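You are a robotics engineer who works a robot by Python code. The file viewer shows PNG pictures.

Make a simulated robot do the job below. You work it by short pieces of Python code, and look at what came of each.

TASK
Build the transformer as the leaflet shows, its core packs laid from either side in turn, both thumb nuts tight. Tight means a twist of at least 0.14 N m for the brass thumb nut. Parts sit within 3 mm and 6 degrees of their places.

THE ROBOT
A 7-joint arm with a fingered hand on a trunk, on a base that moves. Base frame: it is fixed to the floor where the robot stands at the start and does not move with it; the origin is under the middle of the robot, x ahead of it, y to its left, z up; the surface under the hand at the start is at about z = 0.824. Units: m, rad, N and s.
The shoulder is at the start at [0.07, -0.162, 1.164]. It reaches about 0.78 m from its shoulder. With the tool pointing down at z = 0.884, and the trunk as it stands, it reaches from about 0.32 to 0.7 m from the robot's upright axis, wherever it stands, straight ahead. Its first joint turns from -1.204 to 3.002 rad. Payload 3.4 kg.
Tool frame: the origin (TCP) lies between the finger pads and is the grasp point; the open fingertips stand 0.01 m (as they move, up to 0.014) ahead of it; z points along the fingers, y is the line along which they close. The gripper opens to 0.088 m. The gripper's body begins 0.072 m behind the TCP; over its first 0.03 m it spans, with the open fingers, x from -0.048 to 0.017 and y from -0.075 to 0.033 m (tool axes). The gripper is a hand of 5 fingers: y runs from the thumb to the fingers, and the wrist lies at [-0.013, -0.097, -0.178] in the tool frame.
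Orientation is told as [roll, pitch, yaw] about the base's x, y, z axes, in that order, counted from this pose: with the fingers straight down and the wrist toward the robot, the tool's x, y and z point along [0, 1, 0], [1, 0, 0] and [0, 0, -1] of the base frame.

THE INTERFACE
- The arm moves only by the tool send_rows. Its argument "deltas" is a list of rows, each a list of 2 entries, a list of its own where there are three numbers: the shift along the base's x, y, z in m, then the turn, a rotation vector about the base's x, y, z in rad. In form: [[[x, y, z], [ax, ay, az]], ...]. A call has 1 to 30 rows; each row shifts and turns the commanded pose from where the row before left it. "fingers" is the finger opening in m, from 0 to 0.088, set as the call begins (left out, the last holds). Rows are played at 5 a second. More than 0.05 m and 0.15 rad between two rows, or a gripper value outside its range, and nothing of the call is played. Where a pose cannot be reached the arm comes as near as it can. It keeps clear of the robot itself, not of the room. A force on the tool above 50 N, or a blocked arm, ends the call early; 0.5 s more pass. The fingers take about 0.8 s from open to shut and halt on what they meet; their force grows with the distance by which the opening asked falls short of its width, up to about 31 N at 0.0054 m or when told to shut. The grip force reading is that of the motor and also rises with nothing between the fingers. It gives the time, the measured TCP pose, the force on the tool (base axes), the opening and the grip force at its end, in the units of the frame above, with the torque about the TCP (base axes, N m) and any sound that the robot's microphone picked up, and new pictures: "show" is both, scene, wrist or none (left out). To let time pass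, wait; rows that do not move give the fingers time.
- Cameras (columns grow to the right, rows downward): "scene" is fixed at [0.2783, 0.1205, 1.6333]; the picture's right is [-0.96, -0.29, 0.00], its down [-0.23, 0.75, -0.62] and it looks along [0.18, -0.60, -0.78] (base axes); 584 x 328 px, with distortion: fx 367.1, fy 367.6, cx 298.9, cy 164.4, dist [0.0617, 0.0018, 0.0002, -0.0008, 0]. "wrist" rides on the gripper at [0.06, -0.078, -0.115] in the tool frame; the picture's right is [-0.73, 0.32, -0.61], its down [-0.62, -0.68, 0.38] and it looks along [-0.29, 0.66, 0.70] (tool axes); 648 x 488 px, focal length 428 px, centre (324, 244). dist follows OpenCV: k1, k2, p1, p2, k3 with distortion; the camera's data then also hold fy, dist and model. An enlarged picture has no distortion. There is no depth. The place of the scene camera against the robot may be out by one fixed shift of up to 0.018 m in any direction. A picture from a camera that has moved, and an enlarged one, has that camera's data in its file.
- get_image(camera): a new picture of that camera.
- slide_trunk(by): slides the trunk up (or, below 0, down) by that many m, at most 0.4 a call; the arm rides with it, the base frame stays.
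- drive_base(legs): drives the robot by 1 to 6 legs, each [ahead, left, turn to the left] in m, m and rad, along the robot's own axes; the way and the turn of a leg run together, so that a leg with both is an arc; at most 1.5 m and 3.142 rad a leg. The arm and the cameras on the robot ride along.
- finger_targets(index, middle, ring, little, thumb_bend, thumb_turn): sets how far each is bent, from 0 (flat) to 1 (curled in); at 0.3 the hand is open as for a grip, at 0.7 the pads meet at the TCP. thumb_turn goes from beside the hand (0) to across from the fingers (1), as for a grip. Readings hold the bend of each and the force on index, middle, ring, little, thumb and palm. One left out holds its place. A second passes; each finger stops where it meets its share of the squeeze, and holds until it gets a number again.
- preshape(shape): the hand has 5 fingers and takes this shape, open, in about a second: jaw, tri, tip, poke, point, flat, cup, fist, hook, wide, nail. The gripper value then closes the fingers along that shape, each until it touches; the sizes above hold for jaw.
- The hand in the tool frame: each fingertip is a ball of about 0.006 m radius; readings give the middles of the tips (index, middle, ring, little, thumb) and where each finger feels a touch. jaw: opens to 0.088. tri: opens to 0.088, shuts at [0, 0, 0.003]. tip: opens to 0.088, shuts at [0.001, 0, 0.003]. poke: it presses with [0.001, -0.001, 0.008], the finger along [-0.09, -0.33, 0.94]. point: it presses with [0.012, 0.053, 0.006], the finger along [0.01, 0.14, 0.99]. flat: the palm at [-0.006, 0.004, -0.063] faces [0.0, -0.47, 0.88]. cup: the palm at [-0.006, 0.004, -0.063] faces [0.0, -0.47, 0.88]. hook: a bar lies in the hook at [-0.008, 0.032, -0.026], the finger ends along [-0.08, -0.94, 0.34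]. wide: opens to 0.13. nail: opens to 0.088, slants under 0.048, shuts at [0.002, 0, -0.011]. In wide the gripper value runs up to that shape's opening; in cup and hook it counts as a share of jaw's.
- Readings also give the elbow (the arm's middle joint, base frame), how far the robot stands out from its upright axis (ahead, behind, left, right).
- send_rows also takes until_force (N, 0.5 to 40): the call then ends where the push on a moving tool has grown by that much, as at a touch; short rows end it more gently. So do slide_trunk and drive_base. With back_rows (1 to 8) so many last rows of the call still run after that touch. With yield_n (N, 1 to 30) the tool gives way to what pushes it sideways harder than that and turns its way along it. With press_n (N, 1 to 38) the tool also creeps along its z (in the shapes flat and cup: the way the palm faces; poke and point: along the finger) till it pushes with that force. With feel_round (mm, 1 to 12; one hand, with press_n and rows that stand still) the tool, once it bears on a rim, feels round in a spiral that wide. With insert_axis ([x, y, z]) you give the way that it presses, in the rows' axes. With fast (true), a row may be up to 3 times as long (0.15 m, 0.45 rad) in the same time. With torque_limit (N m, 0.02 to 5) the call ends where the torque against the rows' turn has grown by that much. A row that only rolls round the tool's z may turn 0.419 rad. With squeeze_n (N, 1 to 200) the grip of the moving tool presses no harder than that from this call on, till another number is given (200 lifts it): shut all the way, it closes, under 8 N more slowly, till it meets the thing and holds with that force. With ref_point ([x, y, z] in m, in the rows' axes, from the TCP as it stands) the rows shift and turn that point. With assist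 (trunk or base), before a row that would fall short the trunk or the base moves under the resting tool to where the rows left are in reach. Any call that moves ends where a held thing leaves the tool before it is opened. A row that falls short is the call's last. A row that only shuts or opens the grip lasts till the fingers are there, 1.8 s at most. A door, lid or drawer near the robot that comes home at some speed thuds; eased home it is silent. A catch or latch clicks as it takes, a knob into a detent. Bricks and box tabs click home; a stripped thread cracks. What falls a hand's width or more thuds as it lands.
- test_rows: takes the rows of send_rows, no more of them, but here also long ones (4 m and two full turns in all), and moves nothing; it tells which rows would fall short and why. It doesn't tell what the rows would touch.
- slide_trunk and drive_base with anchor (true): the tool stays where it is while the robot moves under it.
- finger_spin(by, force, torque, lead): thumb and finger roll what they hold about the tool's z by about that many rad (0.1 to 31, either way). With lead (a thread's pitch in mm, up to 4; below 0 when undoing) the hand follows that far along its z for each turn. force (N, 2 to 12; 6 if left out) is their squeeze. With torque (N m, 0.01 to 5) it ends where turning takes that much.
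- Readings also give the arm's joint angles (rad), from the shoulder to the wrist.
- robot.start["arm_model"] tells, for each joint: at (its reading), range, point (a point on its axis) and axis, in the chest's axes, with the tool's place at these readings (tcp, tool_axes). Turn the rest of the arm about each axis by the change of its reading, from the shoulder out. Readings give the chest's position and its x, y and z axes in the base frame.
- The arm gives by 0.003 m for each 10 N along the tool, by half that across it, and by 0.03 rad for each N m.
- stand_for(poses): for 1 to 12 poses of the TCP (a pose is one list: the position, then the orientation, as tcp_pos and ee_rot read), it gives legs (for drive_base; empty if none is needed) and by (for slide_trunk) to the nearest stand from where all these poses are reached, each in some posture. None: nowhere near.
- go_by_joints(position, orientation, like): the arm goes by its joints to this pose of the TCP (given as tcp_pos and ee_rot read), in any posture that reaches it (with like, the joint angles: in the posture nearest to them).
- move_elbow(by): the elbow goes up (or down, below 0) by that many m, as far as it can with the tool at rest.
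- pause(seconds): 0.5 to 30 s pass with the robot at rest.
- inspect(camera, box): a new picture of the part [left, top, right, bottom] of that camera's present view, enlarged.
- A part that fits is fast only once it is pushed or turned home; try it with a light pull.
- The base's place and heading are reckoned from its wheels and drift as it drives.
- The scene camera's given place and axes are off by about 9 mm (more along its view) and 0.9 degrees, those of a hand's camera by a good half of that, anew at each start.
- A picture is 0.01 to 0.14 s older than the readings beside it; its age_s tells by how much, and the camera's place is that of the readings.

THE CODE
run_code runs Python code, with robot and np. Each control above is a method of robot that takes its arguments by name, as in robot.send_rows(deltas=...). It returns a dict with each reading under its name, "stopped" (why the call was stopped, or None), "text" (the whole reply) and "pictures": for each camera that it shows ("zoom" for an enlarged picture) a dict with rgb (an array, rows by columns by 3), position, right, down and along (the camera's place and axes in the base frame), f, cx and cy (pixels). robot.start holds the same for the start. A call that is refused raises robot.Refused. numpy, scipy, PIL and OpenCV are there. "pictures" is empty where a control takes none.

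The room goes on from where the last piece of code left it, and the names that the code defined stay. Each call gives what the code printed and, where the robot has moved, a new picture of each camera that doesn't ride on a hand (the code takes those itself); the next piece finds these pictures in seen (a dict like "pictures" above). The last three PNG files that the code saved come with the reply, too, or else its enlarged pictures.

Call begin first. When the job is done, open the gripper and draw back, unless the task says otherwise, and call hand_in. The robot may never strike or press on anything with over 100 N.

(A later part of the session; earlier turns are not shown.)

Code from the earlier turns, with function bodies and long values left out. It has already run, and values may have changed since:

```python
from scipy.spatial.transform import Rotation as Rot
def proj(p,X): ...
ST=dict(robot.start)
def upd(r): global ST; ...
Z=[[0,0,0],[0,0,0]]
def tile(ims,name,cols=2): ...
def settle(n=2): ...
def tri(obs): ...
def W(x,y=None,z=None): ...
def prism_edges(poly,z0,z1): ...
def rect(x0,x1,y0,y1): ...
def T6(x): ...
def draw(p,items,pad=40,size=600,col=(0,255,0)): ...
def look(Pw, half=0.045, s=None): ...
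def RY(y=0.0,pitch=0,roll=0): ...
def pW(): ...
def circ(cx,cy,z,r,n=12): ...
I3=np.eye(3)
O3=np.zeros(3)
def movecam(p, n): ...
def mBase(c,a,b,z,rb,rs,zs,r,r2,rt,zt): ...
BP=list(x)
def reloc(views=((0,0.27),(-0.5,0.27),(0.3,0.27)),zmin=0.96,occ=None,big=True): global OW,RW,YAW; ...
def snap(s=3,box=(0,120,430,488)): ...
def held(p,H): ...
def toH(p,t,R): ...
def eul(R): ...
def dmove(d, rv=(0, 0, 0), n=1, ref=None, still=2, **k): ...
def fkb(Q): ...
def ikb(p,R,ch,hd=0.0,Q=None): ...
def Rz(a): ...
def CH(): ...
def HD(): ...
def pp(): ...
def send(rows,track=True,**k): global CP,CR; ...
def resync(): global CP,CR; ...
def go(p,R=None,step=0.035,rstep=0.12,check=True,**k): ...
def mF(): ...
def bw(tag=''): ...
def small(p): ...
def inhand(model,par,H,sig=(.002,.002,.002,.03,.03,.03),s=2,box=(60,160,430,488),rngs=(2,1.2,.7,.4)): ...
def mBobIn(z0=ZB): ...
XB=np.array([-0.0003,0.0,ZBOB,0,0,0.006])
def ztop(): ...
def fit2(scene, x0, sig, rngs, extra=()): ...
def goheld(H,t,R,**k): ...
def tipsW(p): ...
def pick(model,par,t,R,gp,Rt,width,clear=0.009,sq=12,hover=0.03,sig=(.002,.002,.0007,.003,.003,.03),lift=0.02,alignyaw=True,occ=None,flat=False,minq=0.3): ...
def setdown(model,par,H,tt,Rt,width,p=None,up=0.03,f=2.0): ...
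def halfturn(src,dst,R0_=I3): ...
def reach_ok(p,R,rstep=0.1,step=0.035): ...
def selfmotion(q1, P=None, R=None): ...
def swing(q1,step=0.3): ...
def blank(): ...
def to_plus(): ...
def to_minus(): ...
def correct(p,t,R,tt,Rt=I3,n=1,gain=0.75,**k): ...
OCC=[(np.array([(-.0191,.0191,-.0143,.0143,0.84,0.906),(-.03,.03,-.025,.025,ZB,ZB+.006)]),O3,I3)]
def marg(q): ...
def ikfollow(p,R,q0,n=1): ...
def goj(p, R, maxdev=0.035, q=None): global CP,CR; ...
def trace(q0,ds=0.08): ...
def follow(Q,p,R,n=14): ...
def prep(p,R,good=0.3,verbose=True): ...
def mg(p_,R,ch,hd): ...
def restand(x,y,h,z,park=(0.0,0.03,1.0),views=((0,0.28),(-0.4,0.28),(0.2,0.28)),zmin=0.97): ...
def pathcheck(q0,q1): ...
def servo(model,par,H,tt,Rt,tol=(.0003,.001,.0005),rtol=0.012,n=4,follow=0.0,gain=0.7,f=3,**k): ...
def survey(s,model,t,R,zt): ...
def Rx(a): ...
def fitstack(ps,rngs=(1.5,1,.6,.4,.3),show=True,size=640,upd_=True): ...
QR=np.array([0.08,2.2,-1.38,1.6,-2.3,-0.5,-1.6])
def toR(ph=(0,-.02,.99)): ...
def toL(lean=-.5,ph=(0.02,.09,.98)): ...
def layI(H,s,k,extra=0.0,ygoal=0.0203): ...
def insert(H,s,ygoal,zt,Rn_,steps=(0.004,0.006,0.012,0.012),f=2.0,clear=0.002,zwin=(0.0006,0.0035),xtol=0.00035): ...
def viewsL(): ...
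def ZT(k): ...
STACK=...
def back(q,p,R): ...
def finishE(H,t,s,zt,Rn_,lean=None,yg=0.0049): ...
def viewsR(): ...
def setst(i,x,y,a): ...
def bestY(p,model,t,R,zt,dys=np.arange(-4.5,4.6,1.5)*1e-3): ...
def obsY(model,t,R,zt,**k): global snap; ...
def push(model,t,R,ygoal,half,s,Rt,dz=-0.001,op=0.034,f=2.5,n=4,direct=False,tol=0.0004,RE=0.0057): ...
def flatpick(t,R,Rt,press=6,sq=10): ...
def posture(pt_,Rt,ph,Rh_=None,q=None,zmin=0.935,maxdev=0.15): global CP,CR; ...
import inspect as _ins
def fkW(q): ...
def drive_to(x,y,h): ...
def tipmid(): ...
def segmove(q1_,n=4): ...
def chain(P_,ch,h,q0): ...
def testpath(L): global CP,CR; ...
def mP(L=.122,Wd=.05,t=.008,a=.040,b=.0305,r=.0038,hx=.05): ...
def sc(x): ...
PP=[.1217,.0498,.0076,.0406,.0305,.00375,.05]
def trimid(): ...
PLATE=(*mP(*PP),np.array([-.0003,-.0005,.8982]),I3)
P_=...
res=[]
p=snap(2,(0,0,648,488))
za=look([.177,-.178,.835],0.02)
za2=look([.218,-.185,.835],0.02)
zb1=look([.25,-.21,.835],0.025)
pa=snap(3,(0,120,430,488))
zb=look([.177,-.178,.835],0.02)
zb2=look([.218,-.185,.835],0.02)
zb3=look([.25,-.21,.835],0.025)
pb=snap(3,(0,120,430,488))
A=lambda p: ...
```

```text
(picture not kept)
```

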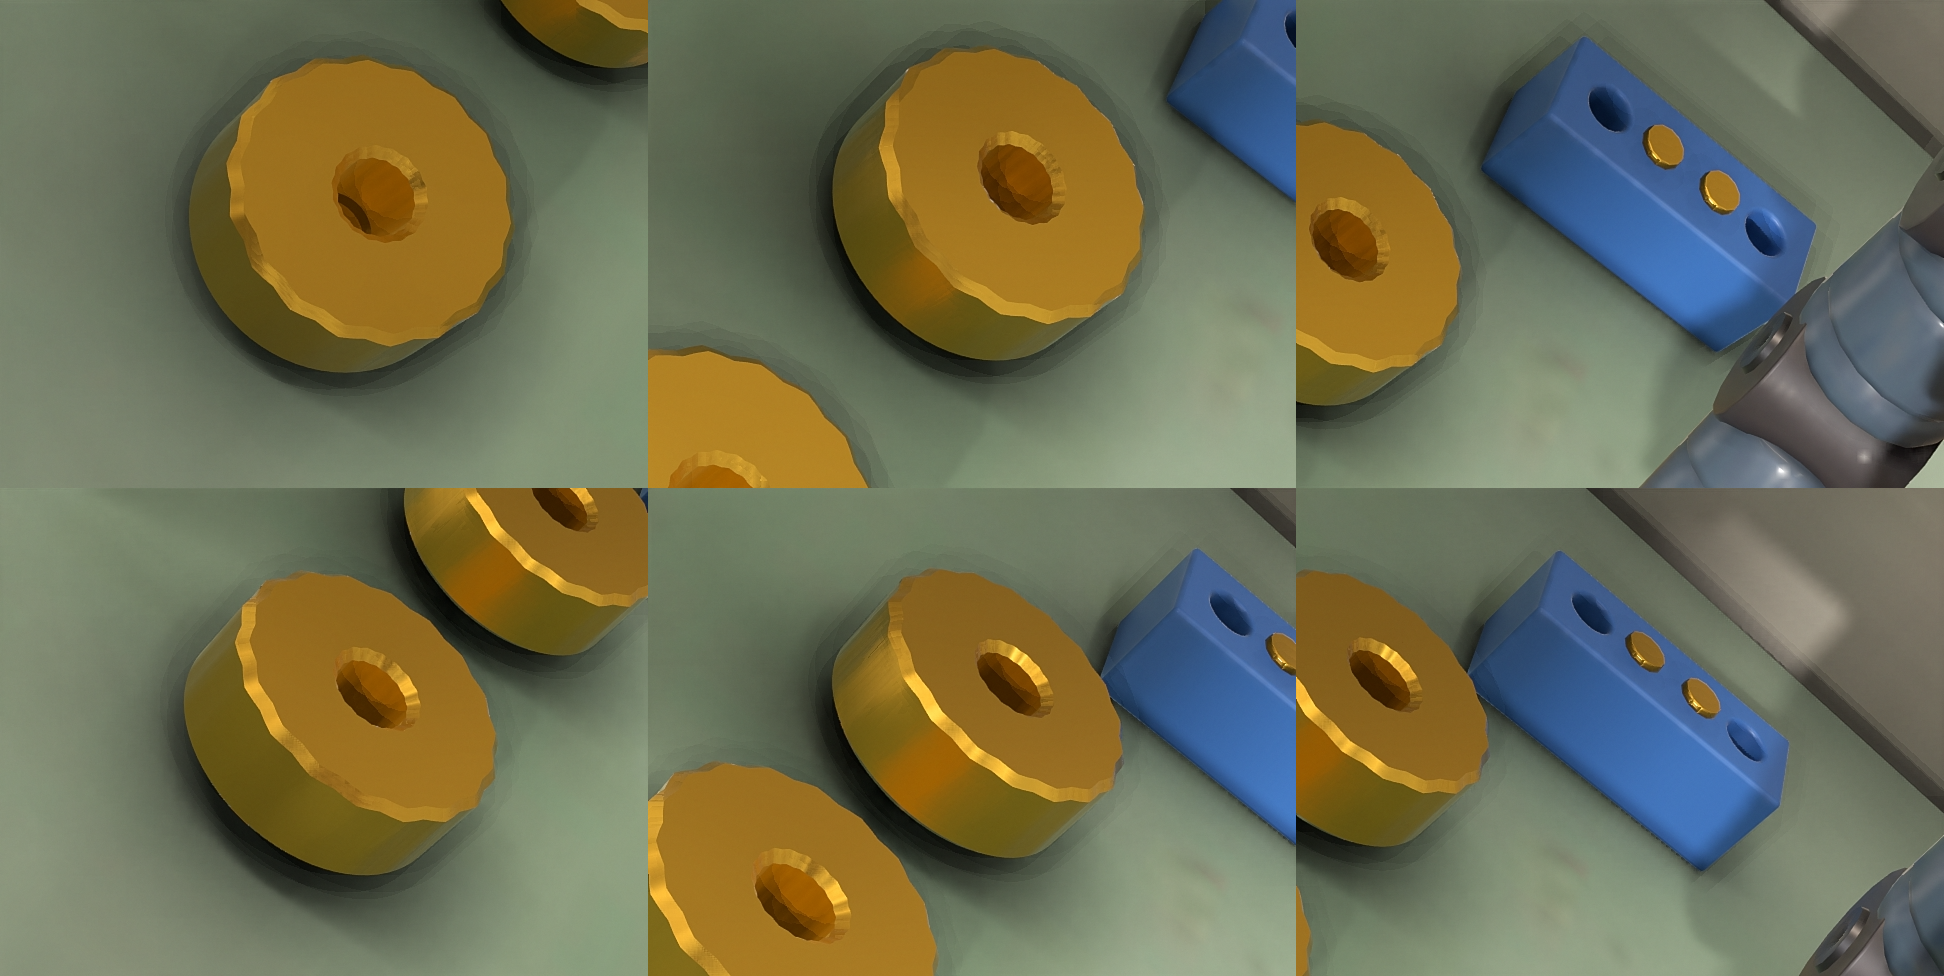

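```python
blank()
def mN(r=.012,h=.011,rh=.0037,ch=.0006):
    E=circ(0,0,-ch*0.5,r-ch*0.5,28)+circ(0,0,-h,r,28)+circ(0,0,0,rh,14)
    B=[(-r*.97*np.cos(a),r*.97*np.cos(a),-r*.97*np.sin(a),r*.97*np.sin(a),-h,-ch) for a in np.radians([10,22,34,45,56,68,80])]
    return np.array(E),np.array(B)
def mT(L=.034,Wd=.012,h=.012,hx=.011,rh=.0025):
    E=prism_edges(rect(-L/2,L/2,-Wd/2,Wd/2),-h,0)+circ(hx,0,0,rh,12)+circ(-hx,0,0,rh,12)
    return np.array(E),np.array([(-L/2,L/2,-Wd/2,Wd/2,-h,0)])
n1=tri([(za,(380,193)),(zb,(378,200))]); n2=tri([(za2,(374,177)),(zb2,(367,190))])
h1=tri([(zb1,(314,108)),(zb3,(295,124))]); h2=tri([(zb1,(469,232)),(zb3,(449,252))])
print(np.round(n1*1000,1),np.round(n2*1000,1),np.round(h1*1000,1),np.round(h2*1000,1),np.linalg.norm(h1-h2))
ps=[pa,pb]; N0=np.array([.012,.011,.0037]); T0=np.array([.034,.012,.012,.011,.0025]); aT=np.arctan2(*(h1-h2)[[1,0]])
def sc(x):
    E,B=mN(*(N0+x[:3])); Et,Bt=mT(*(T0+x[3:8])); L=[]
    for i,p in enumerate(ps):
        c=movecam(p,x[18+6*i:24+6*i]); L+=[(c,E,B,n1+x[8:11],I3),(c,E,B,n2+x[11:14],I3),(c,Et,Bt,(h1+h2)/2+x[14:17],Rz(aT+x[17]))]
    return L
x,q=fit2(sc,np.zeros(30),np.r_[[.002,.002,.0005],[.002,.002,.002,.0001,.0005],[.002]*9,.05,([.0005]*3+[.0012]*3)*2],(4,3,2,1.2,.7,.4,.3))
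print('nut',np.round((N0+x[:3])*1000,2),'block',np.round((T0+x[3:8])*1000,2),q)
L=sc(x); N1,N2,T2=L[0][3],L[1][3],(L[2][3],L[2][4]); print(np.round(N1*1000,1),np.round(N2*1000,1),np.round(T2[0]*1000,1),eul(T2[1]))
PN=list(N0+x[:3]); PT=list(T0+x[3:8])
tile([draw(L[3*i][0],[l[1:] for l in L[3*i:3*i+3]],size=800,pad=20) for i in range(2)],'a.png',2)
```

```text
[ 181.4 -179.4  838.6] [ 223.1 -185.2  838.6] [ 260.8 -201.2  837.5] [ 262.6 -223.2  837.4] 0.02211517734679545
nut [12.78  8.31  3.39] block [33.73 12.45 12.73 11.    2.72] [(94, 115), (96, 116), (122, 132), (94, 116), (85, 116), (125, 132)]
[ 181.4 -179.5  837.8] [ 223.  -185.2  838. ] [ 261.6 -212.3  837.5] [0.    0.    1.644]
at 1312 s; pictures: z.png, a.png
```

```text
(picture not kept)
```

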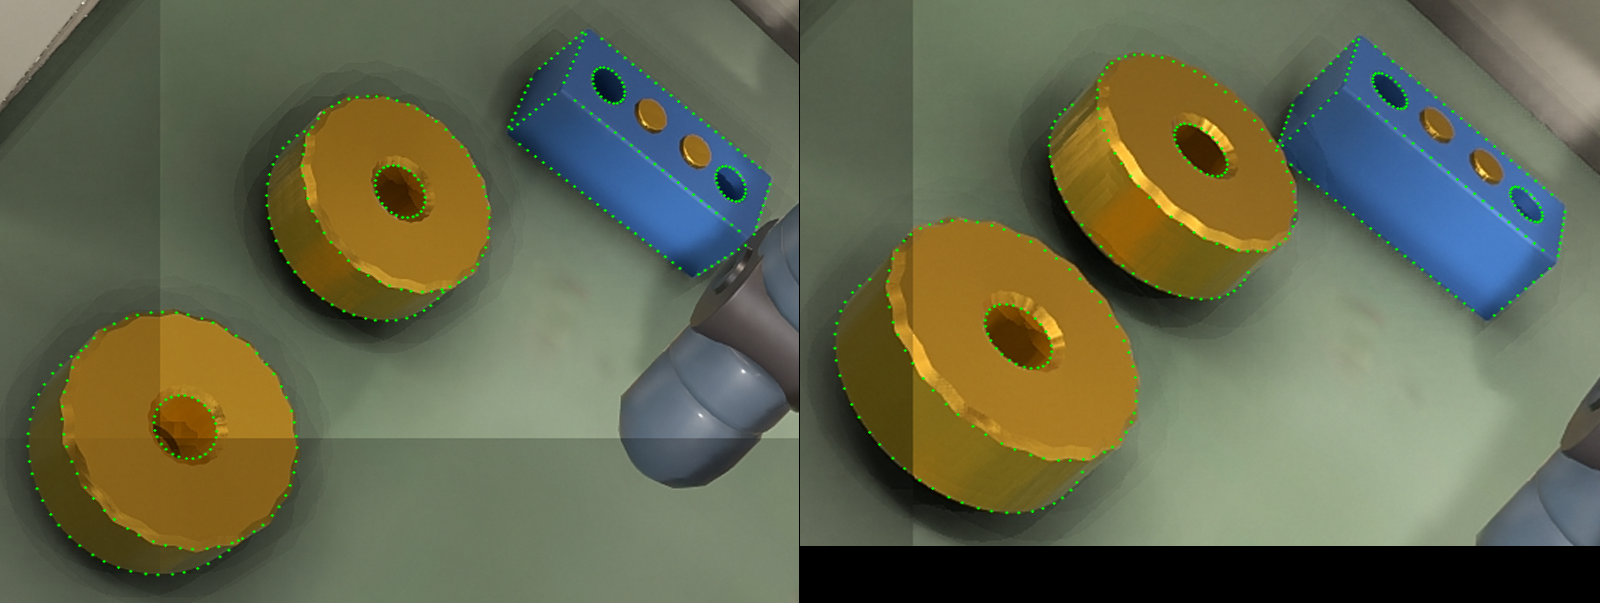

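```python
blank()
PN=[.0128,.0083,.00335]
go([.16,-.2,.90],RY(0)); Rt=RY(0.25)
p,t,R,H,im=pick(mN,PN,N1,I3,[0,0,-.0036],Rt,0.0256,clear=0.004,sq=8,alignyaw=False,sig=(.002,.002,.0007,.003,.003,.0001),hover=0.025)
print(ST['joint angles'])
tile([small(p),im],'a.png')
```

```text
seen [ 182.  -179.6  837.6] [-0.0005 -0.0007  0.    ] [(82, 115)]
off [-1.   1.1 -3.3] [(81, 115)]
off [ 0.3 -0.3  0. ] [(73, 115)]
shut W [ 181.9 -179.9  836.8] [ 0.003 -0.002  0.25 ] F [-0.  -0.   0.1] w 0.0235 g 3.4  touch: [[-0.0011, 0.0117, 0.0026], -, -, -, [0.0, -0.0123, 0.0018]]
lifted W [ 180.6 -179.6  856.8] [ 0.005 -0.002  0.25 ] F [-0.2  0.  -0.1] w 0.0235 g 3.7  touch: [[-0.0005, 0.0118, 0.0029], -, -, -, [0.0007, -0.0139, 0.0021]]
[0.0008, 0.0168, 0.0031] [-0.0004, -0.0168, 0.0016]
in hand [-0.6  0.4 -1. ] at [ 181.7 -179.8  857.3] [-0.0174 -0.0079  0.0035] [(59, 115)]
[-0.258, 2.089, -0.871, 1.595, -2.145, -0.188, -1.895]
at 1322 s; pictures: scene, z.png, a.png
```

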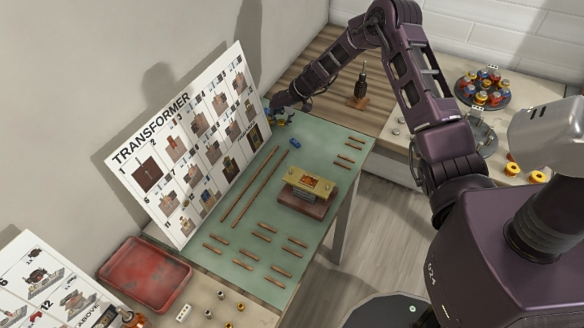

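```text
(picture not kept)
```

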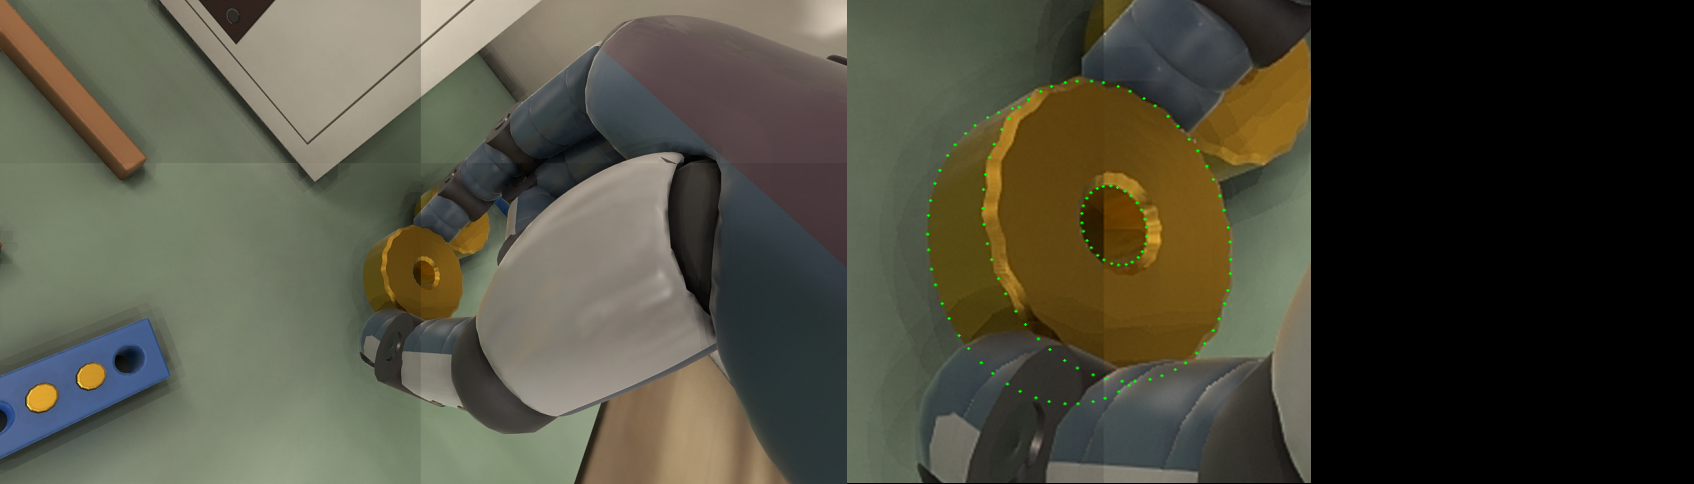

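```python
blank()
send([Z]*6,fingers=0.0,squeeze_n=8); bw(); print(ST['finger forces'],ST['fingertips'][0],ST['fingertips'][4])
settle(5); p,t,R,H,im=inhand(mN,PN,H,s=3,box=(200,180,430,420)); bw()
tile([im],'a.png')
```

```text
W [ 180.7 -179.5  856.9] [ 0.003 -0.002  0.25 ] F [-0.1  0.  -0.5] w 0.0235 g 3.5  touch: [[-0.0009, 0.0115, 0.0032], -, -, -, [0.0, -0.0133, 0.0017]]
[2.9, 0.0, 0.0, 0.1, 2.8, 0.0] [0.0008, 0.0168, 0.0031] [-0.0004, -0.0168, 0.0016]
in hand [-0.6  0.4 -1. ] at [ 181.7 -179.8  857.3] [-0.0197 -0.0099  0.0061] [(61, 115)]
 W [ 180.7 -179.5  856.8] [ 0.003 -0.002  0.25 ] F [-0.   0.3 -0.3] w 0.0235 g 3.3  touch: [[-0.0012, 0.0125, 0.0031], -, -, -, [-0.0003, -0.0128, 0.002]]
at 1324 s; pictures: scene, z.png, a.png
```

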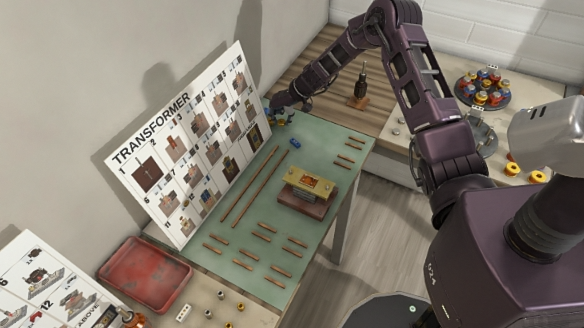

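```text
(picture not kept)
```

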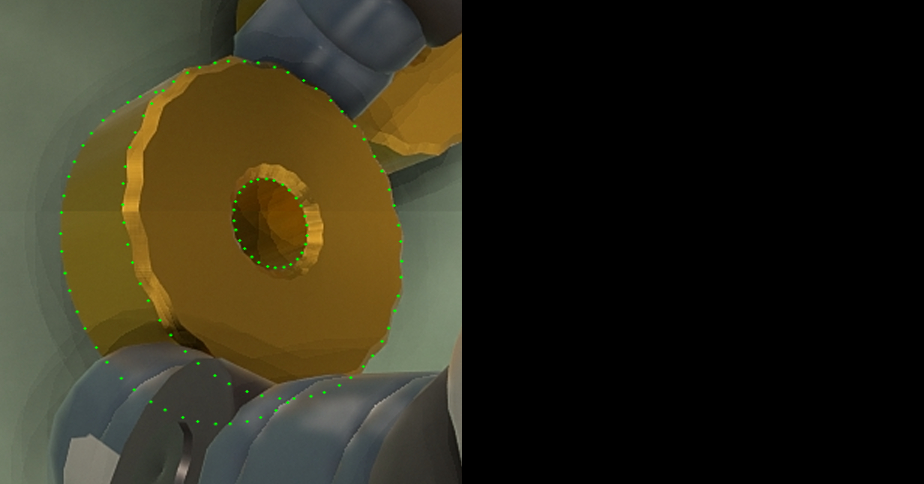

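```python
blank()
go([.17,-.185,.90],None,step=0.015); go([.11,-.17,.945],RY(0.05),step=0.02)
r=upd(robot.slide_trunk(by=1.17-CH()[2])); resync(); print(pW())
drive_to(-0.04,0.09,0.35); bw(); print(ST['joint angles'])
go([0,-.03,1.0],RY(0),step=0.025)
OCC2=OCC+[(s[1],s[2],s[3]) for s in STACK]+[(PLATE[1],PLATE[2],PLATE[3])]
ims=reloc(views=((0,0.28),(-0.4,0.28),(0.2,0.28)),zmin=0.97,occ=OCC2); resync(); print(ST['joint angles'],CH()); bw()
tile(ims,'a.png',3)
```

```text
[ 0.10979    -0.16957446  1.0037    ]
None [-0.0342, 0.0921, 0.348] [-0.018  0.064  1.004]
 W [ -18.5   63.9 1004.1] [ 0.     0.    -0.024] F [-0.   0.7  0.4] w 0.0219 g 3.2  touch: [[-0.0011, 0.0128, 0.0027], -, -, -, [-0.0001, -0.0126, 0.002]]
[0.162, 2.389, -1.087, 2.023, -2.012, 0.056, -1.894]
[1.95 3.93 4.06] [(183, 263), (97, 123), (214, 281)]
[ 0.01  0.07 -0.29] [(190, 285), (167, 191), (218, 293)]
[[ 0.2 -0.3 -0.5  0.  -0.7  0.1]
 [-0.2 -0.2 -0.3  1.7 -1.4  0.6]
 [ 0.   0.5 -0.5 -0.2 -0.5 -0.7]] [ 0.42522479 -0.37590143  0.        ] -0.18059478957083575
[-0.101, 2.313, -1.335, 1.639, -2.131, -0.59, -1.93] [-0.0355  0.089   1.1683]
 W [-28.3 -33.4 989.5] [ 0.002 -0.001  0.196] F [-0.3  0.1 -0.5] w 0.021 g 8.0  touch: [[0.0003, 0.0131, 0.0026], -, -, -, [0.0012, -0.0121, 0.0021]]
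at 1338 s; pictures: scene, z.png, a.png
```

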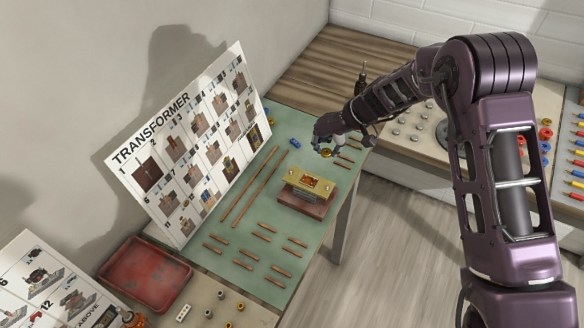

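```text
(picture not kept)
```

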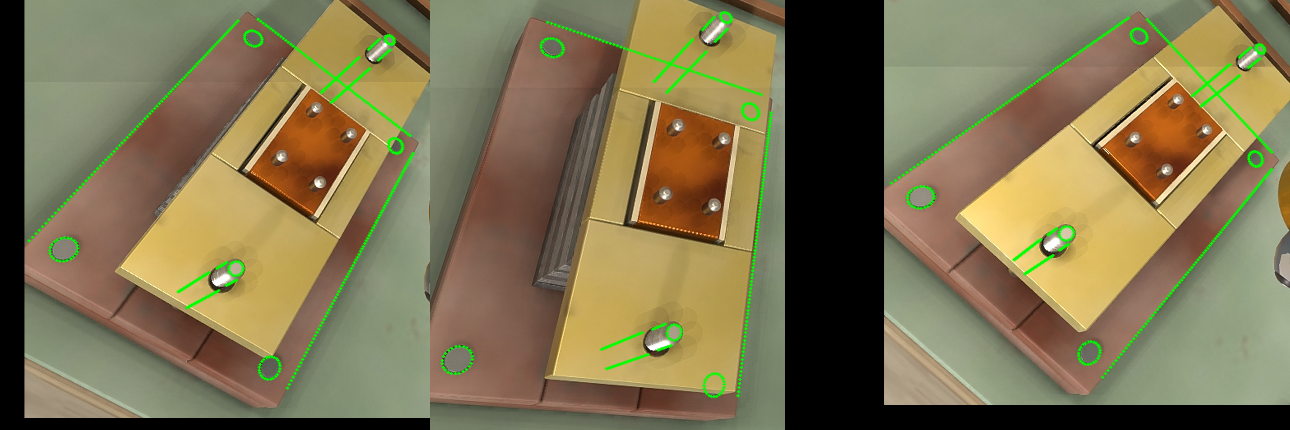

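```python
blank()
ps=[]
go([-.02,-.035,.97],RY(0)); ps.append(snap(3,(0,120,430,488)))
go([.03,-.02,.965],RY(-.5)); ps.append(snap(3,(0,120,430,488)))
go([-.06,-.03,.945],RY(0,-.2,0)); ps.append(snap(3,(0,60,430,488))); zs=look([-.05,0,.906],0.010)
MB=[mBase(p['position'],*BP) for p in ps]; Eo,Bo=mBobIn(.8985); Ep,Bp=mP(*PP)
def sc(x):
    L=[]
    for j,p in enumerate(ps):
        c=movecam(p,x[12+6*j:18+6*j]); L+=[(c,*MB[j],O3,I3),(c,Eo,Bo,*T6(XB+x[:6])),(c,Ep,Bp,*T6(np.r_[PLATE[2],0,0,0]+x[6:12]))]
    return L
x,q=fit2(sc,np.zeros(30),np.r_[.0005,.0005,.0003,.003,.003,.01,.0006,.0006,.0006,.005,.005,.01,([.0006]*3+[.0015]*3)*3],(2.5,1.6,1.1,.7,.45,.3),extra=[(s[1],s[2],s[3]) for s in STACK])
print('bobbin',np.round((XB+x[:6])*1000,2),'plate',np.round((np.r_[PLATE[2],0,0,0]+x[6:12])*1000,2),q,np.round(x[12:].reshape(3,6)*1000,1))
L=sc(x); XBn=XB+x[:6]; XP=np.r_[PLATE[2],0,0,0]+x[6:12]
tile([draw(L[3*j][0],[l[1:] for l in L[3*j+1:3*j+3]],size=600,pad=20) for j in range(3)]+[A(zs)],'a.png',2)
a_=proj(zs,np.array([[-.053,0,.900],[-.053,0,.910]])); print(a_,np.linalg.norm(a_[0]-a_[1]))
```

```text
bobbin [ -0.54  -0.7  839.56  -2.45  -0.45   0.11] plate [ -0.37  -0.26 898.45   2.26   0.57   3.63] [(217, 249), (125, 131), (335, 399), (57, 69), (70, 96), (157, 230), (238, 295), (123, 131), (356, 381)] [[-0.9  0.7 -0.3  1.1 -1.9  0.6]
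 [-1.6  0.2  0.5  1.   0.   0.3]
 [-0.5  1.   0.5  0.2 -0.6  0.3]]
[[257.61522848 324.90708128]
 [335.50248343 256.1394017 ]] 103.90100210460322
at 1342 s; pictures: scene, z.png, a.png
```

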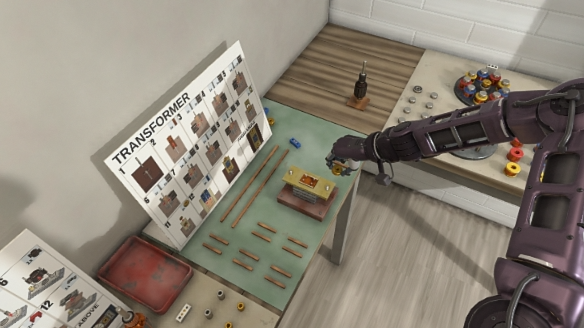

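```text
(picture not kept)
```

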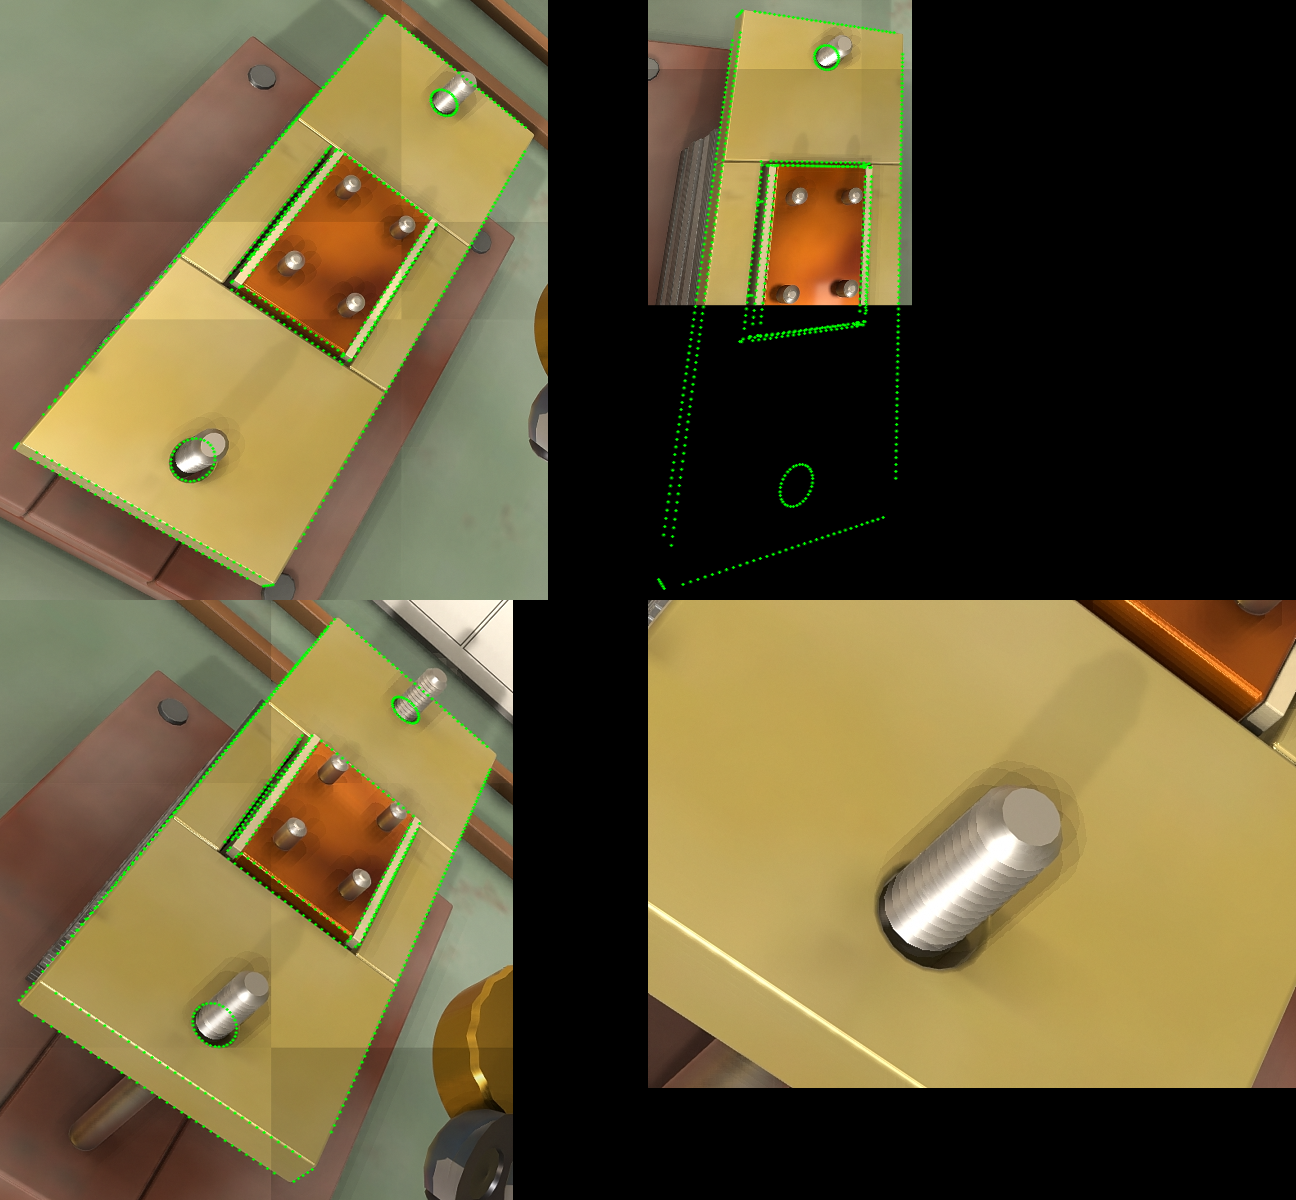

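```python
blank()
XB[:]=[XBn[0],XBn[1],0.840,0,0,XBn[5]]; XP=np.array([XP[0],XP[1],.8984,0,0,XP[5]]); PLATE=(Ep,Bp,*T6(XP))
FIX=[]   # further mounted parts (E,B,t,R)
def obs2(model=None,par=None,H=None,pose=None,s=3,box=(0,120,430,488),sig=(.0012,.0012,.0012,.03,.03,.03),rngs=(3,2,1.2,.7,.45,.3),size=700,bsig=0.0002,psig=0.0002,p=None,verbose=True):
    p=p or snap(s,box); Eb,Bb=mBase(p['position'],*BP); Eo,Bo=mBobIn(.8985)
    if model: Em,Bm=model(*par); t0,R0_=held(p,H) if H is not None else (np.array(pose[0],float),pose[1])
    def sc(x):
        c=movecam(p,x[:6]); L=[(c,Eb,Bb,O3,I3),(c,Eo,Bo,*T6(XB+x[6:12])),(c,Ep,Bp,*T6(XP+x[18:24]))]
        if model:
            t,R=held(c,H) if H is not None else (t0,R0_)
            L.append((c,Em,Bm,t+x[12:15],Rot.from_rotvec(x[15:18]).as_matrix()@R))
        return L
    sg=np.r_[[.0008]*3,[.0018]*3,bsig,bsig,.0002,.002,.002,.005,sig if model else [0]*6,psig,psig,.0002,.002,.003,.003]
    x,q=fit2(sc,np.zeros(24),sg,rngs,extra=[(s_[1],s_[2],s_[3]) for s_ in STACK+FIX])
    L=sc(x); c=L[0][0]; xb=XB+x[6:12]
    if verbose: print('cam',np.round(x[:3]*1000,1),'bob',np.round(xb[:2]*1000,2),'plate',np.round((XP+x[18:24])[[0,1,2,4,5]]*1000,1),q,end=' ')
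    im=draw(c,[l[1:] for l in L[2:]],size=size,pad=30)
    if not model: print(); return c,xb,im
    t,R=L[3][3:]
    if verbose: print('part',np.round(t*1000,2),eul(R))
    return c,t,R,toH(c,t,R),xb,im
SN=(.0012,.0012,.0012,.04,.04,.0001); HN=.0131; ZS=.9118
H=(H[0],H[1])
def nutover(H,xs,zb,n=5,tol=.0003):
    for i in range(n+1):
        p,t,R,H,xb,im=obs2(mN,PN,H,sig=SN); b=t+R@[0,0,-HN]; e=np.array([xs,0,zb])-b
        print('     bottom',np.round(b*1000,2),'in hand',np.round(H[0]*1000,1))
        if (np.abs(e[:2]).max()<tol and abs(e[2])<0.0008) or i==n: break
        e=np.where(np.abs(e)<0.003,e*.65,e-np.sign(e)*0.003*.35)
        dmove(e,n=int(max(1,np.ceil(np.linalg.norm(e)/0.004))),until_force=2); 
        if ST['stopped']: bw('contact')
        settle(1)
    return p,t,R,H,im
go([-.05,0,.945],RY(0),step=0.02); print(ST['joint angles'],prep([-.05,0,.912],RY(0)))
go([-.05,0,.933],RY(0),step=0.006)
p,t,R,H,im=nutover(H,-.05,ZS+.0025); bw()
tile([small(p),im],'a.png')
```

```text
Traceback (most recent call last):
  File "code202", line 35, in <module>
    go([-.05,0,.945],RY(0),step=0.02); print(ST['joint angles'],prep([-.05,0,.912],RY(0)))
                                                                ~~~~^^^^^^^^^^^^^^^^^^^^^
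  File "code84", line 31, in prep
    q0=np.array(ST['joint angles'],float); T=trace(q0); ks=sorted(T); Q,m=follow([T[k] for k in ks],W(p),R)
                                             ~~~~~^^^^
  File "code84", line 4, in trace
    a0,b0,_,_=fkb(q0[None]); out={0:q0.copy()}
              ~~~^^^^^^^^^^
  File "code41", line 7, in fkb
    ax.append(R@AX[i]); pt.append(R@PT[i]+t); th=(Q[:,i]-AT[i])[:,None,None]
                                  ~^~~~~~
ValueError: matmul: Input operand 1 does not have enough dimensions (has 0, gufunc core with signature (n?,k),(k,m?)->(n?,m?) requires 1)
at 1343 s; pictures: scene, z.png
```

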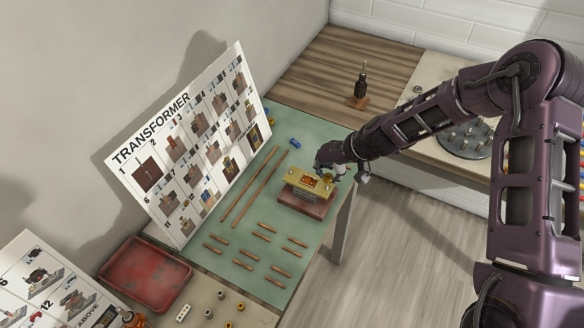

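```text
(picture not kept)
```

```python
blank()
PTB=list(PT); print(PTB)
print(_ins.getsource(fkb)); am=robot.start['arm_model']; print(type(am), am if not isinstance(am,dict) else {k:(v if k!='joints' else v[:1]) for k,v in am.items()})
import types
new={'A','L','P0','T0','N0','PP','MB','Eo','Bo','XP','T2','N1','N2','PN','SN','HN','ZS','FIX','KP','P_','Ep','Bp','SB','T','PT','ps','res','h1','h2','n1','n2','RI','tI','ch','hd','rs'}
def names(c):
    s=set(c.co_names)
    for k in c.co_consts:
        if isinstance(k,types.CodeType): s|=names(k)
    return s
for n,f in list(globals().items()):
    if isinstance(f,types.FunctionType) and f.__globals__ is globals():
        u=(names(f.__code__)&new)-{'T'}
        if u: print(n,u)
```

```text
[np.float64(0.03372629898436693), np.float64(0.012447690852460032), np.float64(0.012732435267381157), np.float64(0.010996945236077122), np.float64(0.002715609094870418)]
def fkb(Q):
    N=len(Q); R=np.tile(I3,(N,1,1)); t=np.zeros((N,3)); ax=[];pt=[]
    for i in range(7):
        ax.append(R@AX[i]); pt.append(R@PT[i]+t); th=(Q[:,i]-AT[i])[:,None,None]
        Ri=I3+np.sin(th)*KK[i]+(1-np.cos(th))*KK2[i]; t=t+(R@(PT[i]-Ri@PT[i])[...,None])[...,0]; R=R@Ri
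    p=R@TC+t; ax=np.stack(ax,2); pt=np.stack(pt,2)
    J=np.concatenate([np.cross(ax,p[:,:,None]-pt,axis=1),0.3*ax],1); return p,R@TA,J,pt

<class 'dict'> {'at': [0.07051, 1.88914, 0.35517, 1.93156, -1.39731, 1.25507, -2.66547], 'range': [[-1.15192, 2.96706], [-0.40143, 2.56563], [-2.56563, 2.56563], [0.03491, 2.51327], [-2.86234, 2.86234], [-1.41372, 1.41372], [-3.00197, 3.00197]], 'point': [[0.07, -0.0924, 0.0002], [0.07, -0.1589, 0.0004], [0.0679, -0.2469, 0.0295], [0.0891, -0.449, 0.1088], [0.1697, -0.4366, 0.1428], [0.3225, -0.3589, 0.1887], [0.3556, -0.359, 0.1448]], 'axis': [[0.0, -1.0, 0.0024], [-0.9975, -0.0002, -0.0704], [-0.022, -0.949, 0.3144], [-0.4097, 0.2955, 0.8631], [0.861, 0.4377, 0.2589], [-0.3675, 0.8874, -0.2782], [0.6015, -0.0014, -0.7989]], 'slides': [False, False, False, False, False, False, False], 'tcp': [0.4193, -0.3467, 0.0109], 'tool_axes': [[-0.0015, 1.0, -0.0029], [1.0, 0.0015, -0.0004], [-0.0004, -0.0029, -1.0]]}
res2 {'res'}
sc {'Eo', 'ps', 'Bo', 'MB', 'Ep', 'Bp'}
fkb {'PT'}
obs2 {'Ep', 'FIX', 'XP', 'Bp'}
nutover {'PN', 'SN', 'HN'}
at 1343 s; pictures: z.png
```

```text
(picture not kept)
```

```python
blank()
PT=np.array(am['point']); print(np.round(fkW(ST['joint angles'])[0],4),np.round(pW(),4))
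print(ST['joint angles'],prep([-.05,0,.912],RY(0)))
go([-.05,0,.933],RY(0),step=0.006)
p,t,R,H,im=nutover(H,-.05,ZS+.0025); bw()
tile([small(p),im],'a.png')
```

```text
[-0.052   0.0018  0.9489] [-0.0511  0.0002  0.9461]
prep: now 0.27 best 0.32 k -1 [ 0.54  2.13 -1.5   1.87 -2.54  0.06 -1.7 ]
[0.403, 2.232, -1.4, 1.909, -2.553, -0.009, -1.611] 0.3200341226433876
cam [-0.4 -0.4 -0.4] bob [-0.63 -0.54] plate [ -0.4  -0.3 898.5  -3.9   4.4] [(119, 148), (67, 72), (260, 295), (55, 61)] part [-50.1    0.37 935.21] [-0.0114  0.0069 -0.2422]
     bottom [-50.22   0.25 922.12] in hand [-1.2  1.  -1. ]
cam [-0.7  0.1 -0. ] bob [-0.63 -0.53] plate [ -0.3  -0.3 898.5  -3.7   4.2] [(114, 142), (63, 69), (259, 293), (52, 61)] part [-49.65   0.03 928.42] [-0.0126  0.008  -0.2422]
     bottom [-49.79  -0.11 915.32] in hand [-1.3  1.1 -0.9]
cam [-0.7  0.1 -0.1] bob [-0.64 -0.53] plate [ -0.3  -0.3 898.5  -3.6   4.2] [(113, 142), (64, 69), (260, 292), (52, 61)] part [-49.68  -0.08 928.4 ] [-0.0133  0.0085 -0.2425]
     bottom [-49.83  -0.23 915.3 ] in hand [-1.3  1.1 -0.8]
cam [-0.1  0.1  0.4] bob [-0.64 -0.54] plate [ -0.3  -0.3 898.5  -3.5   4.4] [(112, 142), (63, 69), (253, 285), (53, 61)] part [-50.03  -0.58 926.82] [-0.0136  0.0084 -0.2424]
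     bottom [-50.18  -0.73 913.72] in hand [-1.3  1.1 -0.9]
cam [ 0.3  0.2 -0.1] bob [-0.64 -0.53] plate [ -0.4  -0.3 898.5  -4.    4.4] [(109, 141), (62, 68), (254, 281), (54, 61)] part [-50.84   0.21 927.2 ] [-0.0131  0.0082 -0.2423]
     bottom [-50.99   0.06 914.1 ] in hand [-1.3  1.1 -0.8]
cam [-0.1  0.4  0.6] bob [-0.64 -0.53] plate [ -0.4  -0.3 898.5  -3.8   4.1] [(113, 141), (62, 68), (254, 283), (53, 61)] part [-49.68   0.43 927.26] [-0.0147  0.0096 -0.2426]
     bottom [-49.84   0.28 914.16] in hand [-1.3  1.1 -0.9]
 W [-50.2   0.5 925.6] [ 0.004 -0.001  0.003] F [-0.3  0.2 -0.6] w 0.0209 g 8.1  touch: [[0.0, 0.0132, 0.0027], -, -, -, [0.0012, -0.0117, 0.0019]]
at 1348 s; pictures: scene, z.png, a.png
```

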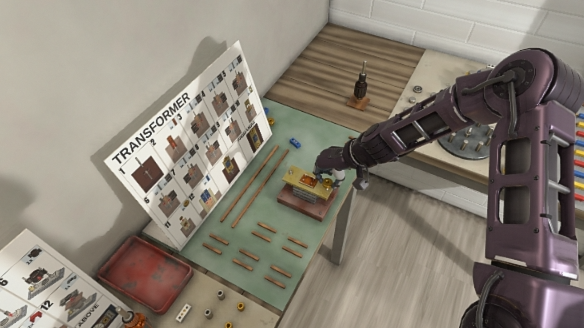

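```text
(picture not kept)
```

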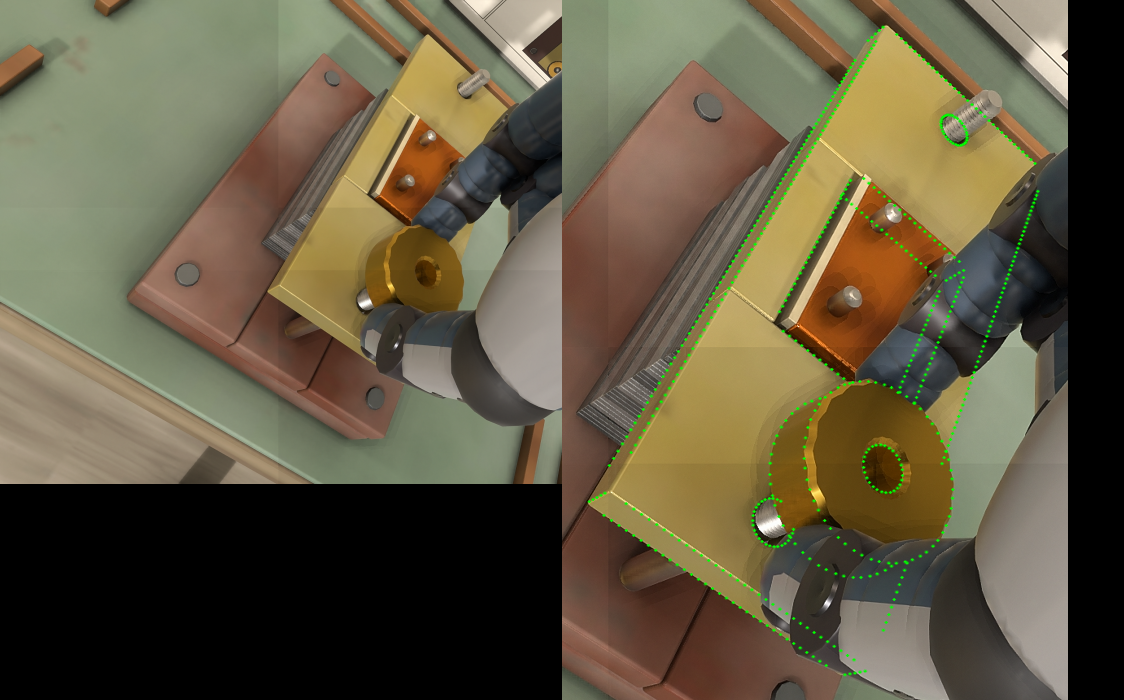

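```python
blank()
for i in range(5):
    r=dmove([0,0,-0.002],n=2,until_force=1.5); settle(2); bw()
    p,t,R,H,xb,im=obs2(mN,PN,H,sig=SN); b=t+R@[0,0,-HN]; print('     bottom',np.round(b*1000,2),'in hand',np.round(H[0]*1000,1))
    if r['stopped'] or ST['mean force'][2]>0.8: break
tile([small(p),im],'a.png')
```

```text
W [-50.8   1.5 924. ] [ 0.004 -0.001  0.003] F [ 0.2 -0.2 -0.2] w 0.0209 g 8.4  touch: [[-0.0005, 0.0131, 0.0032], -, -, -, [0.0009, -0.0123, 0.0016]]
cam [0.  0.3 0.3] bob [-0.64 -0.52] plate [ -0.4  -0.3 898.5  -3.8   3.9] [(112, 140), (62, 68), (247, 278), (55, 61)] part [-49.7   -0.03 925.  ] [-0.0153  0.0106 -0.2429]
     bottom [-49.89  -0.19 911.9 ] in hand [-1.3  1.1 -0.9]
 W [-51.2   2.  922.3] [ 0.004 -0.001  0.003] F [ 0.2  0.1 -0.6] w 0.0217 g 7.8  touch: [[-0.001, 0.0134, 0.0033], -, -, -, [0.0012, -0.0111, 0.0025]]
cam [-0.5  0.3  0.3] bob [-0.63 -0.55] plate [ -0.4  -0.3 898.6  -3.7   4.6] [(114, 137), (60, 66), (248, 271), (47, 53)] part [-48.56   0.91 923.61] [-0.0168  0.0293 -0.2421]
     bottom [-48.98   0.79 910.52] in hand [-1.4  2.1 -1.2]
 W [-49.7   1.1 919.7] [ 0.004 -0.001  0.003] F [ 0.3 -0.3 -0.3] w 0.0216 g 8.2  touch: [[-0.0011, 0.013, 0.0035], -, -, -, [0.0009, -0.0112, 0.0029]]
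cam [-1.   0.2 -0.2] bob [-0.62 -0.54] plate [ -0.4  -0.3 898.6  -3.2   4.3] [(109, 136), (60, 66), (245, 266), (53, 61)] part [-48.48   0.79 921.66] [-0.0699  0.0052 -0.2433]
     bottom [-48.76  -0.08 908.59] in hand [-1.2  2.  -1.3]
 W [-49.7   1.4 918.5] [ 0.004 -0.001  0.003] F [ 0.2  0.1 -0.3] w 0.0212 g 8.3  touch: [[0.0002, 0.013, 0.0028], -, -, -, [0.0004, -0.0114, 0.0018]]
cam [-0.8  0.5 -0.1] bob [-0.63 -0.54] plate [ -0.4  -0.3 898.6  -3.6   4.6] [(107, 137), (60, 67), (235, 255), (52, 61)] part [-48.96  -0.14 919.32] [-0.0376  0.0398 -0.2423]
     bottom [-49.59  -0.5  906.24] in hand [-1.4  1.8 -1.1]
 W [-48.9   0.8 915.7] [ 0.004 -0.001  0.003] F [-0.5  1.  -1.8] w 0.0211 g 8.4  touch: [[0.0002, 0.0131, 0.0027], -, -, -, [0.0008, -0.011, 0.0019]]
cam [-0.9  0.1 -0. ] bob [-0.6  -0.53] plate [ -0.4  -0.3 898.5  -3.9   4.3] [(117, 137), (64, 67), (220, 237), (52, 60)] part [-49.4   -0.29 916.77] [-0.032   0.013  -0.2425]
     bottom [-49.67  -0.65 903.68] in hand [-1.5  1.2 -0.9]
at 1355 s; pictures: scene, z.png, a.png
```

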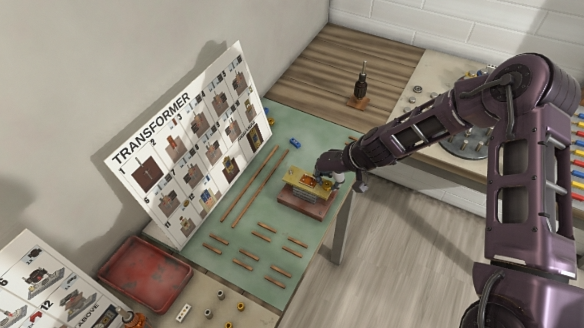

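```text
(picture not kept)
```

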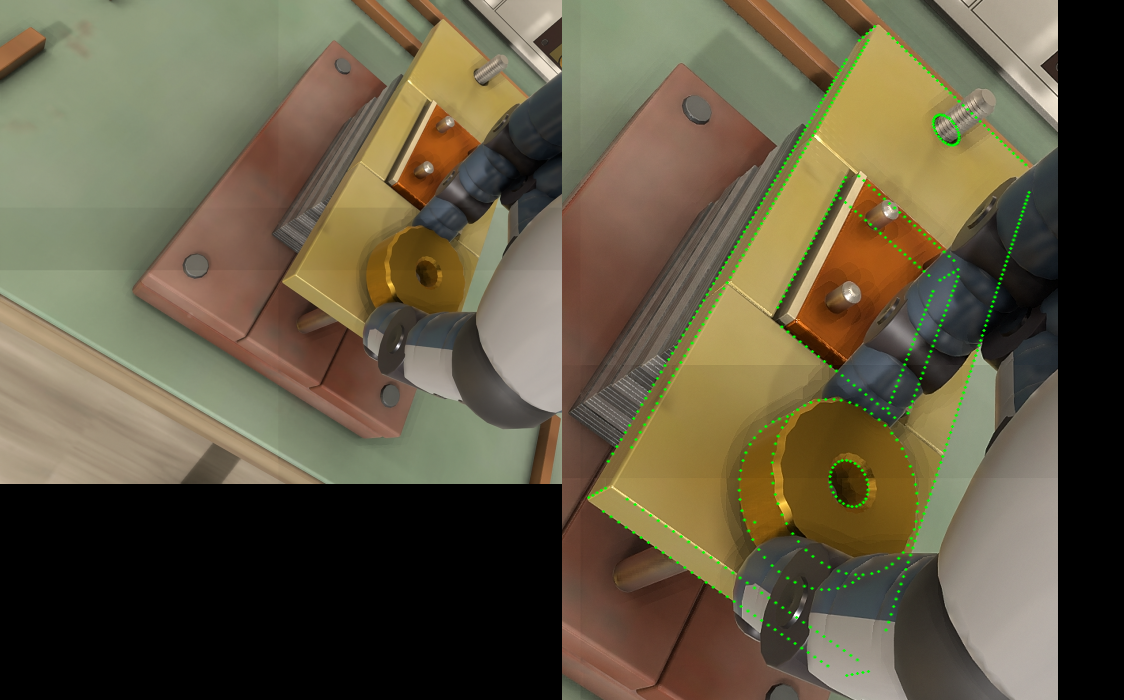

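```python
blank()
for i in range(4):
    r=dmove([0,0,-0.0008],n=1,until_force=3); settle(3); bw(); print(ST['moment'],r['text'][:0])
    p,t,R,H,xb,im=obs2(mN,PN,H,sig=SN); b=t+R@[0,0,-HN]; print('     bottom',np.round(b*1000,2),'in hand',np.round(H[0]*1000,1))
    if ST['mean force'][2]>0.5: break
print(r['text'])
tile([small(p),im],'a.png')
```

```text
W [-48.5   2.3 915.3] [0.004 0.    0.002] F [-0.5 -1.2  0.1] w 0.021 g 8.0  touch: [[0.0007, 0.0134, 0.0025], -, -, -, [-0.0004, -0.0112, 0.0023]]
[-0.01, -0.04, -0.03] 
cam [-0.9 -0.1  0.2] bob [-0.63 -0.55] plate [ -0.3  -0.3 898.5  -3.6   4.2] [(111, 137), (61, 66), (221, 235), (53, 59)] part [-49.36  -0.31 916.78] [-0.029   0.0066 -0.2429]
     bottom [-49.54  -0.66 903.69] in hand [-2.1  1.3 -1.3]
 W [-48.7   2.1 915.1] [0.003 0.    0.002] F [ 0.6 -0.5  0.6] w 0.0211 g 8.2  touch: [[0.0, 0.0127, 0.0035], -, -, -, [-0.0003, -0.0106, 0.0015]]
[-0.02, -0.05, 0.0] 
cam [-0.9 -0.   0.1] bob [-0.62 -0.54] plate [ -0.3  -0.3 898.5  -3.6   4.1] [(107, 137), (60, 66), (220, 236), (49, 54)] part [-49.24  -0.4  916.54] [-0.0261 -0.0002 -0.2428]
     bottom [-49.32  -0.74 903.44] in hand [-2.   1.5 -1.3]
time: 1357.1
tcp_pos: [0.3778, -0.3651, 0.9151]
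ee_rot: [0.003, 0.0, -0.179]
wrist_force: [0.9, 0.2, 0.4]
moment: [-0.01, -0.01, -0.06]
grip_width: 0.0211
grasp_force: 7.6
shape: tip
bend: [0.6, 1.0, 1.0, 1.0, 0.61, 1.0]
finger forces: [7.3, 0.1, 0.0, 0.1, 6.8, 0.0]
fingertips: [[-0.0005, 0.0156, 0.0025], [-0.0068, -0.0022, -0.0488], [-0.021, -0.0036, -0.055], [-0.0315, -0.0034, -0.0598], [0.0, -0.0163, 0.002]]
touch: [[0.0005, 0.0132, 0.0033], -, -, -, [-0.0005, -0.0113, 0.0017]]
joint angles: [0.529, 2.145, -1.487, 1.888, -2.59, 0.061, -1.649]
elbow: [0.1127, -0.3168, 1.2931]
joints allow a turn about the tool's z of: [3.142, -1.745]
trunk travel left (down, up): [-0.655, 0.285]
robot x, y, heading: [-0.0342, 0.092, 0.348]
stands out: [0.268, 0.261, 0.261, 0.625]
chest position: [-0.0352, 0.0885, 1.1691]
chest axes: [[0.9401, 0.3408, 0.0006], [-0.3408, 0.9401, 0.0028], [0.0004, -0.0028, 1.0]]
at 1358 s; pictures: scene, z.png, a.png
```

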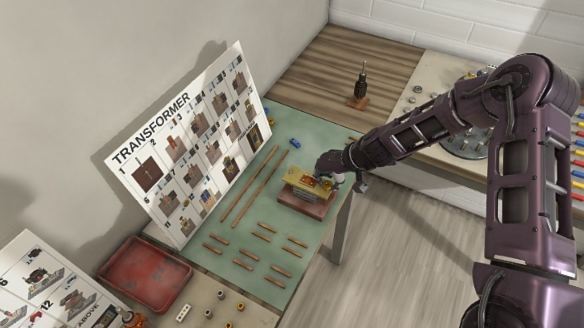

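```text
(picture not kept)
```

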